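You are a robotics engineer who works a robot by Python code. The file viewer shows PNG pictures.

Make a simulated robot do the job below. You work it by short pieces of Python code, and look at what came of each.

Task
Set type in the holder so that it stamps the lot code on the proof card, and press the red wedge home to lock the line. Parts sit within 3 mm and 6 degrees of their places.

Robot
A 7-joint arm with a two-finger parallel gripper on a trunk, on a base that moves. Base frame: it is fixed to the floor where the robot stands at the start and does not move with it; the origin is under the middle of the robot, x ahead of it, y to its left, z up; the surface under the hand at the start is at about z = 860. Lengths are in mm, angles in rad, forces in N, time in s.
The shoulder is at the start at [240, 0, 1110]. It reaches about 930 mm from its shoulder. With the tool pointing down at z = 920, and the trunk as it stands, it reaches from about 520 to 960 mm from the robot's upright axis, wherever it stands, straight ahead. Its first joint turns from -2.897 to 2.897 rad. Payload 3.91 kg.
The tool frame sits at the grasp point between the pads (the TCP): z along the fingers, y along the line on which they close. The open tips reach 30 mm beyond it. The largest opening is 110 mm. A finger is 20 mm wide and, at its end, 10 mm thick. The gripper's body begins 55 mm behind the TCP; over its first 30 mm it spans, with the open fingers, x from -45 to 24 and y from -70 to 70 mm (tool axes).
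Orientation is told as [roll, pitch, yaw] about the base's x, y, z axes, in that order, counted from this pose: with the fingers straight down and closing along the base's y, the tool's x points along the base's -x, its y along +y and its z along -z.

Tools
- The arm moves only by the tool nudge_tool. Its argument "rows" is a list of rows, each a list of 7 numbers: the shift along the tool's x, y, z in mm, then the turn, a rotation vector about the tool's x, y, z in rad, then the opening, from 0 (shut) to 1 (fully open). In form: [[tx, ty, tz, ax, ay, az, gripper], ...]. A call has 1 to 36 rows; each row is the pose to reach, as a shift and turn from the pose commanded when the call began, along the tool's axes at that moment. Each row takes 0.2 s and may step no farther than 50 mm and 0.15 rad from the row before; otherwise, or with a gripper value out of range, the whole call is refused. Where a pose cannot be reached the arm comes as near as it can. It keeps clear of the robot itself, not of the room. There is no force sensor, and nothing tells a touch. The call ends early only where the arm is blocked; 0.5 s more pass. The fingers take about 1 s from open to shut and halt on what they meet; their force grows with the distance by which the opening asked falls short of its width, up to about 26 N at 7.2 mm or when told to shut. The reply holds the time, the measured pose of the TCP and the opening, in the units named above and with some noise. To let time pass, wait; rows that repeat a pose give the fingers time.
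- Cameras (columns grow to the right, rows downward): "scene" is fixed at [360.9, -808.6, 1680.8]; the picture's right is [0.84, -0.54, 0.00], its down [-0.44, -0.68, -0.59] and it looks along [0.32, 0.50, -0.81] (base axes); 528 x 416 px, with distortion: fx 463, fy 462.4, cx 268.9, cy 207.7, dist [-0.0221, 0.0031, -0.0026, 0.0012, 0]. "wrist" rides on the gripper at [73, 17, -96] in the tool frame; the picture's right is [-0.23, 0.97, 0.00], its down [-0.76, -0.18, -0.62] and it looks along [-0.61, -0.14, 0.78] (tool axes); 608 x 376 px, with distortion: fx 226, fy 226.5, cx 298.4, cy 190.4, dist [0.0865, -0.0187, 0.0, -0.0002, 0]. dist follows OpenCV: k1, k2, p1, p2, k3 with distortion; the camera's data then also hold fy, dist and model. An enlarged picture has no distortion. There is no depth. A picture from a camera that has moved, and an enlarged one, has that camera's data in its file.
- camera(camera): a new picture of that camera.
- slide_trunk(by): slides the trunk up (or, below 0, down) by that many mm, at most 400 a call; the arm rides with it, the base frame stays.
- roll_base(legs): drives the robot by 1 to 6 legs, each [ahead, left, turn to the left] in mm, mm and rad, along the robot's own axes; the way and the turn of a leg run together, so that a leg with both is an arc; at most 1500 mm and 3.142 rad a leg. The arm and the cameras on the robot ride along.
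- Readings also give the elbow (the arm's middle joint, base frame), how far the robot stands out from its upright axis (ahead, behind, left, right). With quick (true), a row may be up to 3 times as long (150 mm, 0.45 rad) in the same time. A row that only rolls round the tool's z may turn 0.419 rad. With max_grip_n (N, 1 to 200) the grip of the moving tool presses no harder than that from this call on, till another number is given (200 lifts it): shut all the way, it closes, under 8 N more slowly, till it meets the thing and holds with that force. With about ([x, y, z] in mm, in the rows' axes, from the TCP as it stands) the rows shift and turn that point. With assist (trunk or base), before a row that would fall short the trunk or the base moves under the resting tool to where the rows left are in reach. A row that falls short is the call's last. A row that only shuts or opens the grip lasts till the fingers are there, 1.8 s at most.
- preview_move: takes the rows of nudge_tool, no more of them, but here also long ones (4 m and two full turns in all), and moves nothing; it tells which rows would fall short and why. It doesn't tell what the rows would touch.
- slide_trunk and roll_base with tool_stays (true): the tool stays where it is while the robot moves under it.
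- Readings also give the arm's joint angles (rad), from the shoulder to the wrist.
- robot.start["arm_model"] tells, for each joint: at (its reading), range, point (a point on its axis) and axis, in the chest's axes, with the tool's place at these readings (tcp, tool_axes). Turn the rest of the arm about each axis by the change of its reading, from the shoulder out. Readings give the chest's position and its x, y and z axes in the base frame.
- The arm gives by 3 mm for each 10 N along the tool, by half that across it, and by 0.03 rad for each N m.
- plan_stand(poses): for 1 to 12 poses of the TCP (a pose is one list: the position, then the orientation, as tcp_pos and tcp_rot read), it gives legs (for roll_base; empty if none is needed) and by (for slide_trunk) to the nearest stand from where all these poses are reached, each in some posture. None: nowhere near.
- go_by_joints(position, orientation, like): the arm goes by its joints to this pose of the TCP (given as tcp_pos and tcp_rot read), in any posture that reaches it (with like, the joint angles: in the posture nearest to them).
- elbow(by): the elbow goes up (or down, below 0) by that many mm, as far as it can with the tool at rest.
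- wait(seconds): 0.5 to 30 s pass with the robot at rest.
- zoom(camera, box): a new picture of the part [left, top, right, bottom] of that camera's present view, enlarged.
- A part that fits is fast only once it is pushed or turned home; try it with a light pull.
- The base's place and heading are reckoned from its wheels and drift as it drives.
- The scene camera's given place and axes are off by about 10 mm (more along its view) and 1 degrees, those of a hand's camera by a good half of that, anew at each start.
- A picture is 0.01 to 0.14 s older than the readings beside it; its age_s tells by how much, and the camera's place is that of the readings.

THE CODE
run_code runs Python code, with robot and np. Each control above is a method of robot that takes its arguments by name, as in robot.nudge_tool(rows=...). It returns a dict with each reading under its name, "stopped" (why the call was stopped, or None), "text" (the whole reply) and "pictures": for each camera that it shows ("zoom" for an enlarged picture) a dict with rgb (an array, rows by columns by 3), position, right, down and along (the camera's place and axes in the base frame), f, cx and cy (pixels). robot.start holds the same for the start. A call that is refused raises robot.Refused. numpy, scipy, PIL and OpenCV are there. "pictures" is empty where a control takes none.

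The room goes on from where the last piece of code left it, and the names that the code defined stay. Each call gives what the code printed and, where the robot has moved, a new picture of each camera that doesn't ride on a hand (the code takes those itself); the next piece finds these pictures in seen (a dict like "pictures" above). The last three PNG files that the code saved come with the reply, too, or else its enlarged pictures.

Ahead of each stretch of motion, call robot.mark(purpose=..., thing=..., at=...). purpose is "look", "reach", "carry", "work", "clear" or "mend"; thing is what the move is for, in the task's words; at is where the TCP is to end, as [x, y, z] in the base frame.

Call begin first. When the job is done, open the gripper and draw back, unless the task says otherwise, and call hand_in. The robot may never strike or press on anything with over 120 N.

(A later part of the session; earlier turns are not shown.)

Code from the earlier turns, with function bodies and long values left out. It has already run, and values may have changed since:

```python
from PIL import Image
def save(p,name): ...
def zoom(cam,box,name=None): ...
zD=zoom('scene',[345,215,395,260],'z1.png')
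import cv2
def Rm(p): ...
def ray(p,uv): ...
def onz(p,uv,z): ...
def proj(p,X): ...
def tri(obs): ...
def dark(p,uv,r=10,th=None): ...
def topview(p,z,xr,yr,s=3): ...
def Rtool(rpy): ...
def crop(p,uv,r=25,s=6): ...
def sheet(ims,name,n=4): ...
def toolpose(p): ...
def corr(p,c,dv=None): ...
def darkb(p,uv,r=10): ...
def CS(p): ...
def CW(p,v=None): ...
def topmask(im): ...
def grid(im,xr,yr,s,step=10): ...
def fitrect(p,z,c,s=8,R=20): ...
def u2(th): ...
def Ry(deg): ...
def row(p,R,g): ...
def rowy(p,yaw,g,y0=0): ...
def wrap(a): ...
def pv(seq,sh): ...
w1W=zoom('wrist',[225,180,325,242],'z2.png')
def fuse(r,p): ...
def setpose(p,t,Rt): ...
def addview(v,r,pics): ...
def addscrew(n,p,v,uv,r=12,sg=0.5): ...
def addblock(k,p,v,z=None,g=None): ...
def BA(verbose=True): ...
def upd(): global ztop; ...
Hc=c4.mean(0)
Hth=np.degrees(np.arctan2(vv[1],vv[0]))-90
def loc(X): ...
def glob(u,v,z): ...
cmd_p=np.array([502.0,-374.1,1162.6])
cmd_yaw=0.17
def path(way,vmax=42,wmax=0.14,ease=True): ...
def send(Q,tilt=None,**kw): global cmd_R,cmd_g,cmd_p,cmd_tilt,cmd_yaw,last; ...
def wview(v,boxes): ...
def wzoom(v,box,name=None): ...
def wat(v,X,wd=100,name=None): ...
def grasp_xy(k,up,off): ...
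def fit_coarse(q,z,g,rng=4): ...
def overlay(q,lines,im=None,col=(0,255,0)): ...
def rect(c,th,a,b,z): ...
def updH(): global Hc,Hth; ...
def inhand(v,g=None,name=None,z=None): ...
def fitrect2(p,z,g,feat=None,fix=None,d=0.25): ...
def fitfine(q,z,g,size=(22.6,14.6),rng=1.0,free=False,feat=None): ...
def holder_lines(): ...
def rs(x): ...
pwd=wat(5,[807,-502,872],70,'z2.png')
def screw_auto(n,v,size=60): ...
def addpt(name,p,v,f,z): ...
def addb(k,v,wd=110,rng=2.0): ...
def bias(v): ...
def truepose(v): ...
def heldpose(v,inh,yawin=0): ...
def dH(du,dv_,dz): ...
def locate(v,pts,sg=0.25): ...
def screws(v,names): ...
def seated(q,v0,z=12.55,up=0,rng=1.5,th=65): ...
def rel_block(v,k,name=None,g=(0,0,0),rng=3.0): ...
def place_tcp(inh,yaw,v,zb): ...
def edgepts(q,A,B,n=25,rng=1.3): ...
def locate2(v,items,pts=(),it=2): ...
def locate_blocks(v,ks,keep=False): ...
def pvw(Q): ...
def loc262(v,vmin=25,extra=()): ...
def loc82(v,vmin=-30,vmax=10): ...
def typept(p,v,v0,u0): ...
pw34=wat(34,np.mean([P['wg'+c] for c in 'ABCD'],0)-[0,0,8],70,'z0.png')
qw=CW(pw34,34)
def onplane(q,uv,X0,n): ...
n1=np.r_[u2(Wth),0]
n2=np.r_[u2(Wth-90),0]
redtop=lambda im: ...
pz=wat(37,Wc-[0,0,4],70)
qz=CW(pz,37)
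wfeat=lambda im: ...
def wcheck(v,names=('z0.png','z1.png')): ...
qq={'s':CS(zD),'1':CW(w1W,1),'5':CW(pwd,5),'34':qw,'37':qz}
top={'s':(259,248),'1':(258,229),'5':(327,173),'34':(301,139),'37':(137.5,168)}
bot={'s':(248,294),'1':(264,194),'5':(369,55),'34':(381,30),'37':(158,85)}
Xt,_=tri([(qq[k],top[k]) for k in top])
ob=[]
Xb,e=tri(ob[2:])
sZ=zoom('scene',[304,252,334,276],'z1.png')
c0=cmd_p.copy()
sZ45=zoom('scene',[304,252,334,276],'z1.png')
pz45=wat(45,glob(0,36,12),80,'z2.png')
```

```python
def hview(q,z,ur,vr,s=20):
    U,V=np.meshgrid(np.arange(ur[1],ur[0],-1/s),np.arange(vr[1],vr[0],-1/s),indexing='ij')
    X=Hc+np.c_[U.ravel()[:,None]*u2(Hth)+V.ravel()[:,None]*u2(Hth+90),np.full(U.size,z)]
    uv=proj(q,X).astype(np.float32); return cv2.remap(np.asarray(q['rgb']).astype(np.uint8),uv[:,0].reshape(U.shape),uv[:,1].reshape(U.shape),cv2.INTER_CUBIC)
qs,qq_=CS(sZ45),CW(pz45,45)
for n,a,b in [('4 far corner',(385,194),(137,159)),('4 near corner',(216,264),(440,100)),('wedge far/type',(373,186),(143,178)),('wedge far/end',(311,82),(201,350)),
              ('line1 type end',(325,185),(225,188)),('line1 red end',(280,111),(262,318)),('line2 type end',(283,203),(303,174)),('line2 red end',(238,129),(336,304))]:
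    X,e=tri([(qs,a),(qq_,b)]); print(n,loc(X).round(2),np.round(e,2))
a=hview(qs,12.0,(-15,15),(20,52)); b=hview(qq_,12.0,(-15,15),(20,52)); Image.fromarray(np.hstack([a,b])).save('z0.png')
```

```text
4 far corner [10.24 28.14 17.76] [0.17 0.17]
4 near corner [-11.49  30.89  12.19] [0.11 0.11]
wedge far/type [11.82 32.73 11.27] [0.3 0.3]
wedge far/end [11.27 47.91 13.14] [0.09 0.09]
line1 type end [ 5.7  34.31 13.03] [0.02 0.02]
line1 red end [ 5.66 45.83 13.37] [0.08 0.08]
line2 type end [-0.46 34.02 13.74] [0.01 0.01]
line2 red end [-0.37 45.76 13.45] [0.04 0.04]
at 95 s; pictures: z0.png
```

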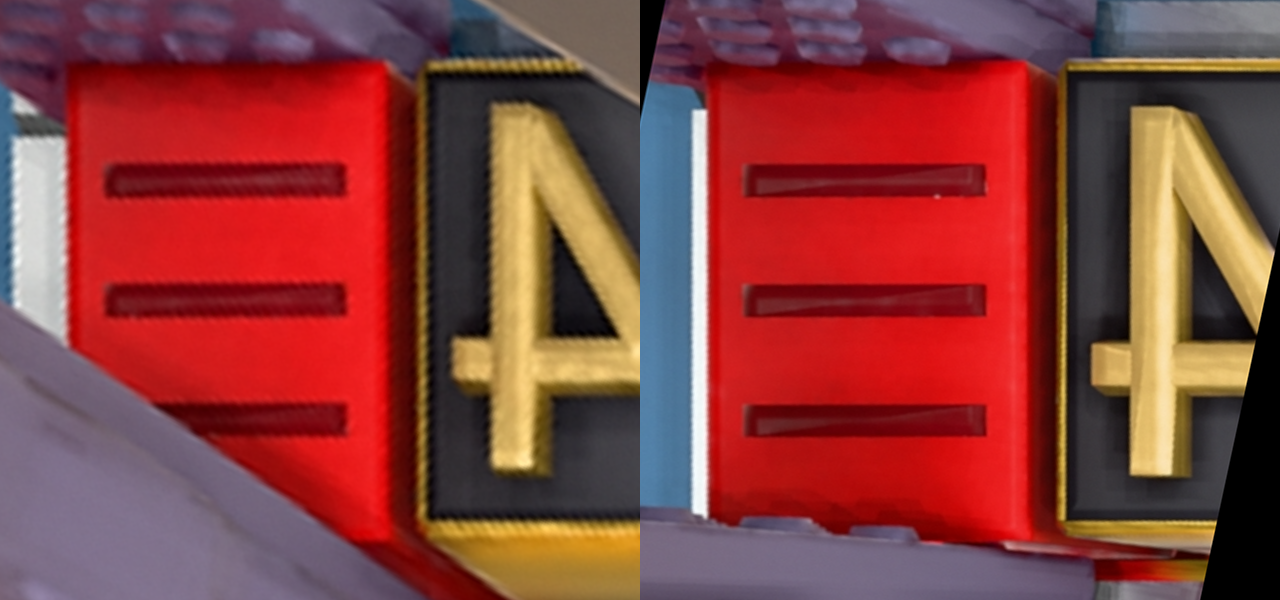

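```python
c0=cmd_p.copy(); e=c0+dH(0,0.8,13.2)
robot.mark(purpose='work',thing='red wedge',at=e.tolist())
send([[*(c0+dH(*d)),cmd_yaw,0] for d in [(0,0.2,4),(0,0.5,8),(0,0.8,11),(0,0.8,13.2)]])
sB=wcheck(46)
sZ46=zoom('scene',[304,252,334,276])
pz46=wat(46,glob(0,36,12),80)
a=hview(CS(sZ46),12.0,(-15,15),(20,52)); b=hview(CW(pz46,46),12.0,(-15,15),(20,52)); Image.fromarray(np.hstack([a,b])).save('z2.png')
```

```text
t 96.0 rows 4 stopped None tcp [669.3, -498.5, 932.2] err [ 0.8  1.2 -0.6] [ 0.001  -0.0072  0.0017] grip 23.3 q [-0.244, 1.681, 1.6, 1.723, 1.475, 1.525, 0.234] chest [141.9, -198.2, 1111.8]
view 46 tool [ 668.91 -498.64  931.84] vs cmd [ 0.39  1.01 -1.  ] [ 0.0005 -0.0069  0.0029] cam-tcp [0.38 0.75 0.72]
in hand [-0.07 -3.03 -0.42 23.24 15.93  0.93]
type 7.25 [ 0.17  7.61  0.1  22.31 14.33  1.26]
dv [ 0.0746 -0.074  -1.061   0.0001 -0.     -0.0001] edges [(25, 0.02, 0.02), (25, -0.03, 0.02)]
top [-0.23 40.64 11.64] bottom [-0.1  40.67 -8.86] yaw vs holder -0.1 axis [-0.0067 -0.0016  1.    ]
at 96 s; pictures: scene, z0.png, z1.png, z2.png
```

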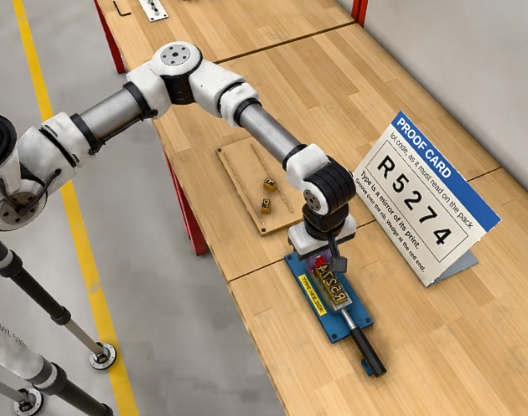

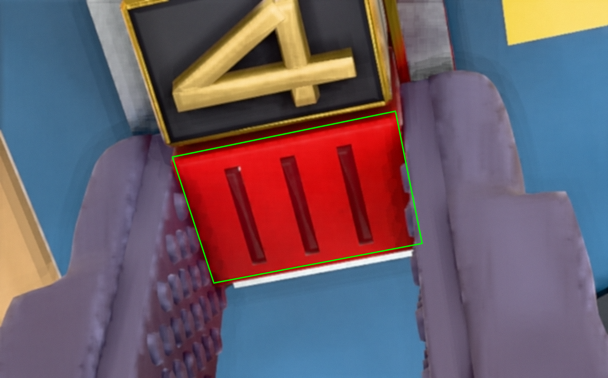

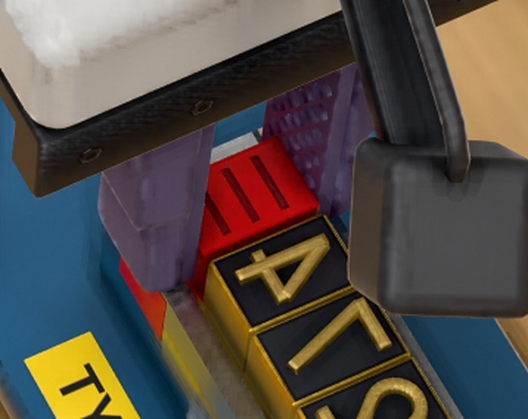

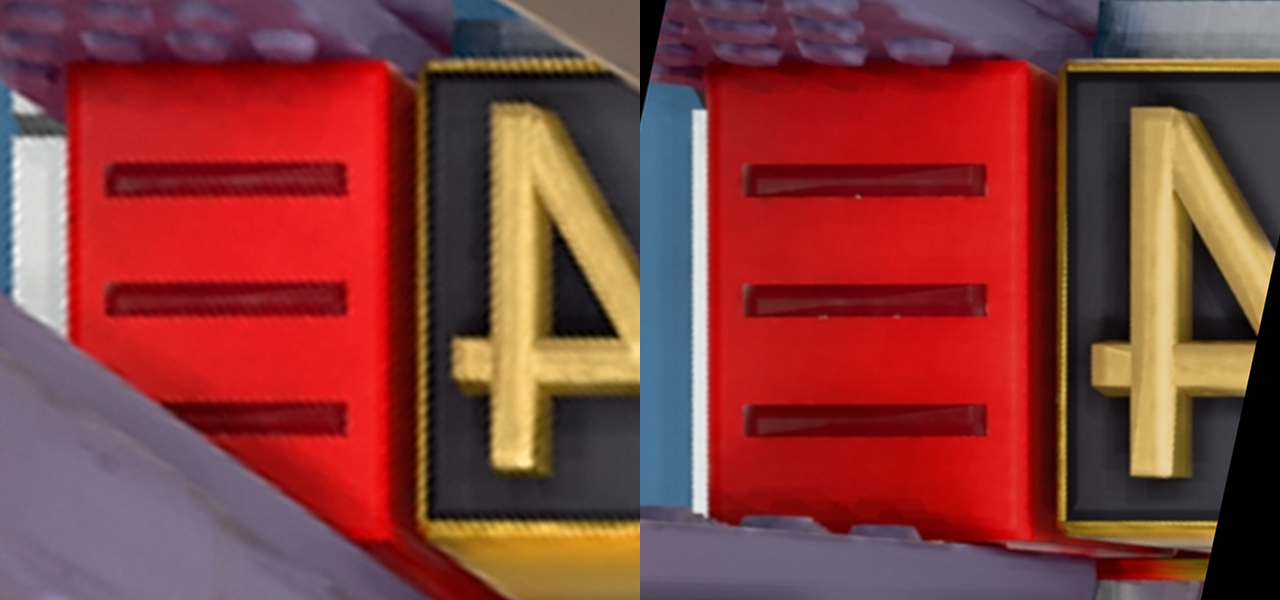

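```python
e=cmd_p+[0,0,1.3]
robot.mark(purpose='work',thing='red wedge',at=e.tolist())
send([[*e,cmd_yaw,0]])
sB=wcheck(47); print('true minus aim',bias(47).round(2))
sZ47=zoom('scene',[304,252,334,276]); pz47=wat(47,glob(0,36,12),80)
a=hview(CS(sZ47),12.0,(-15,15),(20,52)); b=hview(CW(pz47,47),12.0,(-15,15),(20,52)); Image.fromarray(np.hstack([a,b])).save('z2.png')
def shift(p0,p1,box):
    x0,y0,x1,y1=box; g=lambda p:np.asarray(p['rgb'])[y0:y1,x0:x1,0].astype(np.float32)
    return np.round(cv2.phaseCorrelate(g(p0),g(p1),cv2.createHanningWindow((x1-x0,y1-y0),cv2.CV_32F))[0],2)
print('wedge shift px',shift(sZ45,sZ47,(225,100,345,215)),'type',shift(sZ45,sZ47,(250,215,390,335)))
```

```text
t 96.3 rows 1 stopped None tcp [669.3, -498.5, 932.2] err [ 0.8  1.2 -1.9] [ 0.001  -0.0072  0.0017] grip 23.3 q [-0.244, 1.681, 1.6, 1.723, 1.475, 1.525, 0.234] chest [142.0, -198.2, 1112.0]
view 47 tool [ 668.88 -498.61  931.86] vs cmd [ 0.37  1.04 -2.28] [ 0.0009 -0.0066  0.0029] cam-tcp [0.32 0.81 0.68]
in hand [-0.1  -3.01 -0.39 23.19 15.87  0.85]
type 7.25 [ 0.14  7.66  0.14 22.28 14.31  1.22]
dv [ 0.1088 -0.1078 -1.1278  0.0001 -0.     -0.    ] edges [(25, 0.03, 0.02), (25, -0.02, 0.02)]
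top [-0.25 40.66 11.59] bottom [-0.12 40.7  -8.91] yaw vs holder -0.07 axis [-0.0065 -0.0019  1.    ]
true minus aim [ 0.47  0.94 -3.41]
wedge shift px [ 0.28 -0.  ] type [ 0.03 -0.08]
at 96 s; pictures: scene, z0.png, z1.png, z2.png
```

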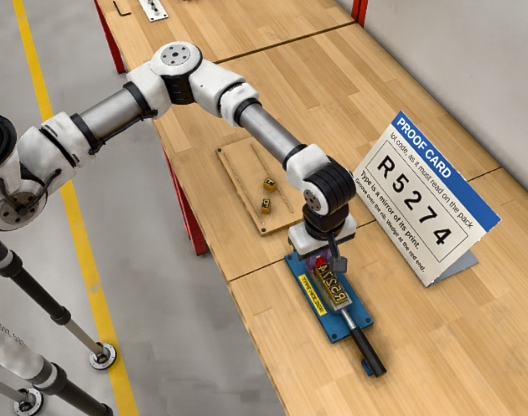

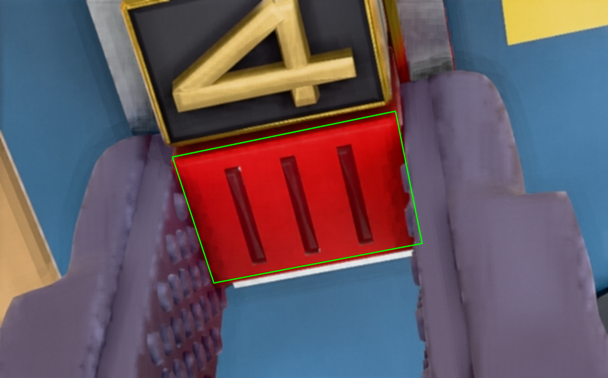

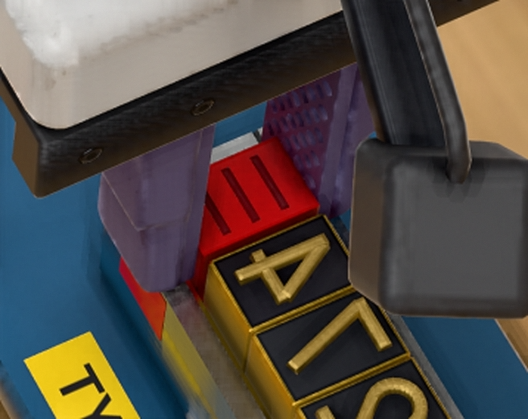

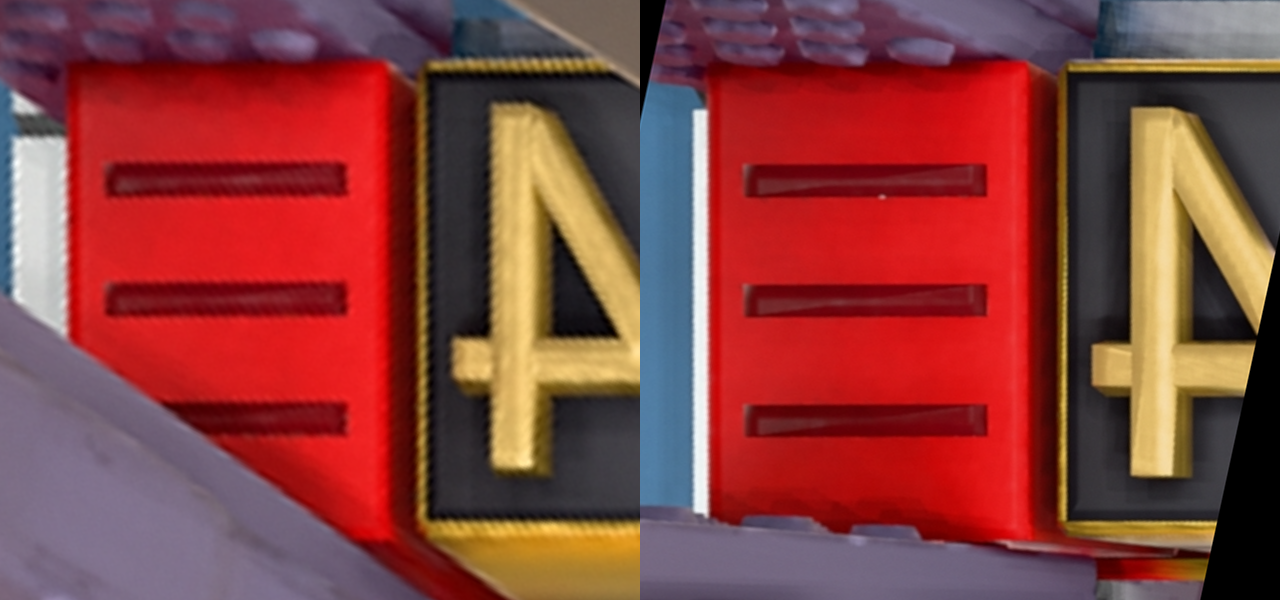

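```python
c0=cmd_p.copy(); end=np.array([590.,-430.,1080.])
robot.mark(purpose='clear',thing='red wedge',at=end.tolist())
Q=np.vstack([[*c0,cmd_yaw,0.5],path([((*c0[:2],990),cmd_yaw,0.7),(end,cmd_yaw,1.0)],vmax=36)]); Q[1:,4]=np.maximum(Q[1:,4],0.5); Q[1:,4]=np.where(Q[1:,4]<0.6,0.5,Q[1:,4])
pvw(Q); send(Q)
sF=zoom('scene',[298,248,368,312]); print([seated(CS(sF),v0) for v0 in(-40.6,-24.6,-8.7,7.3,23.3)])
top=hview(CS(sF),12.5,(-22,22),(-62,62),7); Image.fromarray(np.vstack([top,top[:,::-1]])).save('z0.png'); save(sF,'z1.png')
sAll=zoom('scene',[205,100,510,340],'z2.png')
```

```text
t 99.2 rows 9 stopped None tcp [590.5, -430.4, 1081.2] err [ 0.5 -0.4  1.2] [ 0.0006 -0.0031  0.0017] grip 110.0 q [-0.464, 1.868, 1.278, 1.977, 1.182, 1.709, 0.126] chest [141.0, -198.5, 1107.6]
[array([ -0.45, -40.61,   0.26,  22.38,  14.33,   0.91]), array([  0.14, -24.64,   0.24,  22.39,  14.33,   0.89]), array([ 0.16, -8.68,  0.24, 22.4 , 14.33,  0.88]), array([ 0.02,  7.28,  0.15, 22.39, 14.32,  0.86]), array([ 0.1 , 23.27,  0.23, 22.39, 14.3 ,  0.85])]
at 99 s; pictures: scene, z0.png, z1.png, z2.png
```

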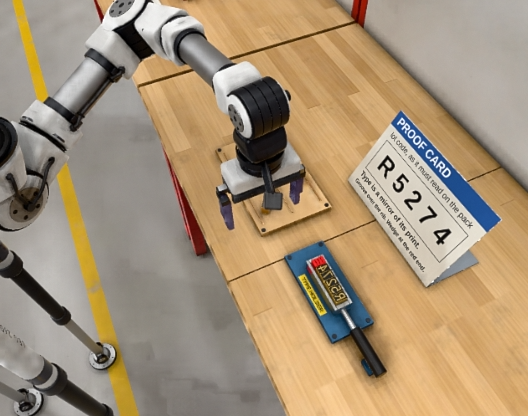

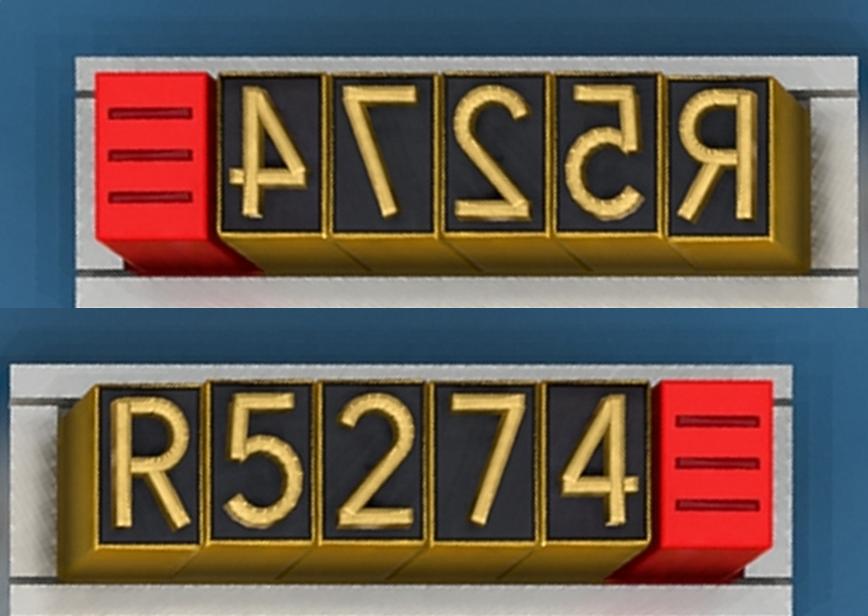

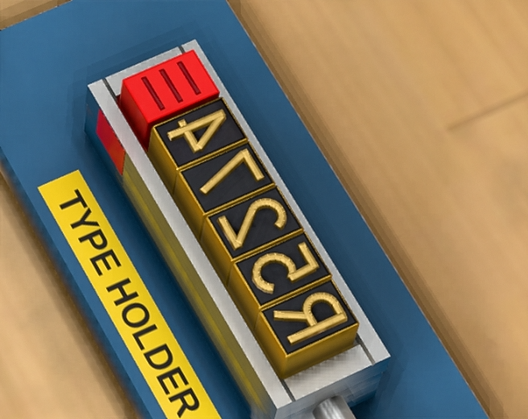

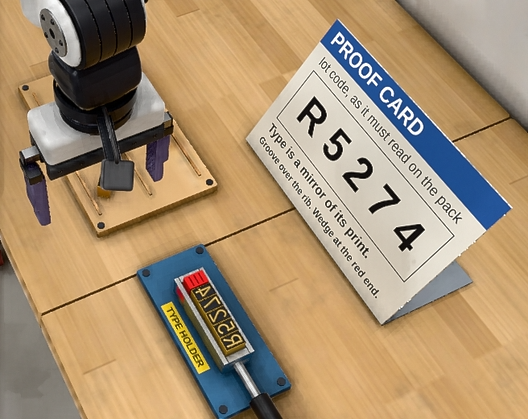

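Request:
hand_in()

```text
Handed in.
```

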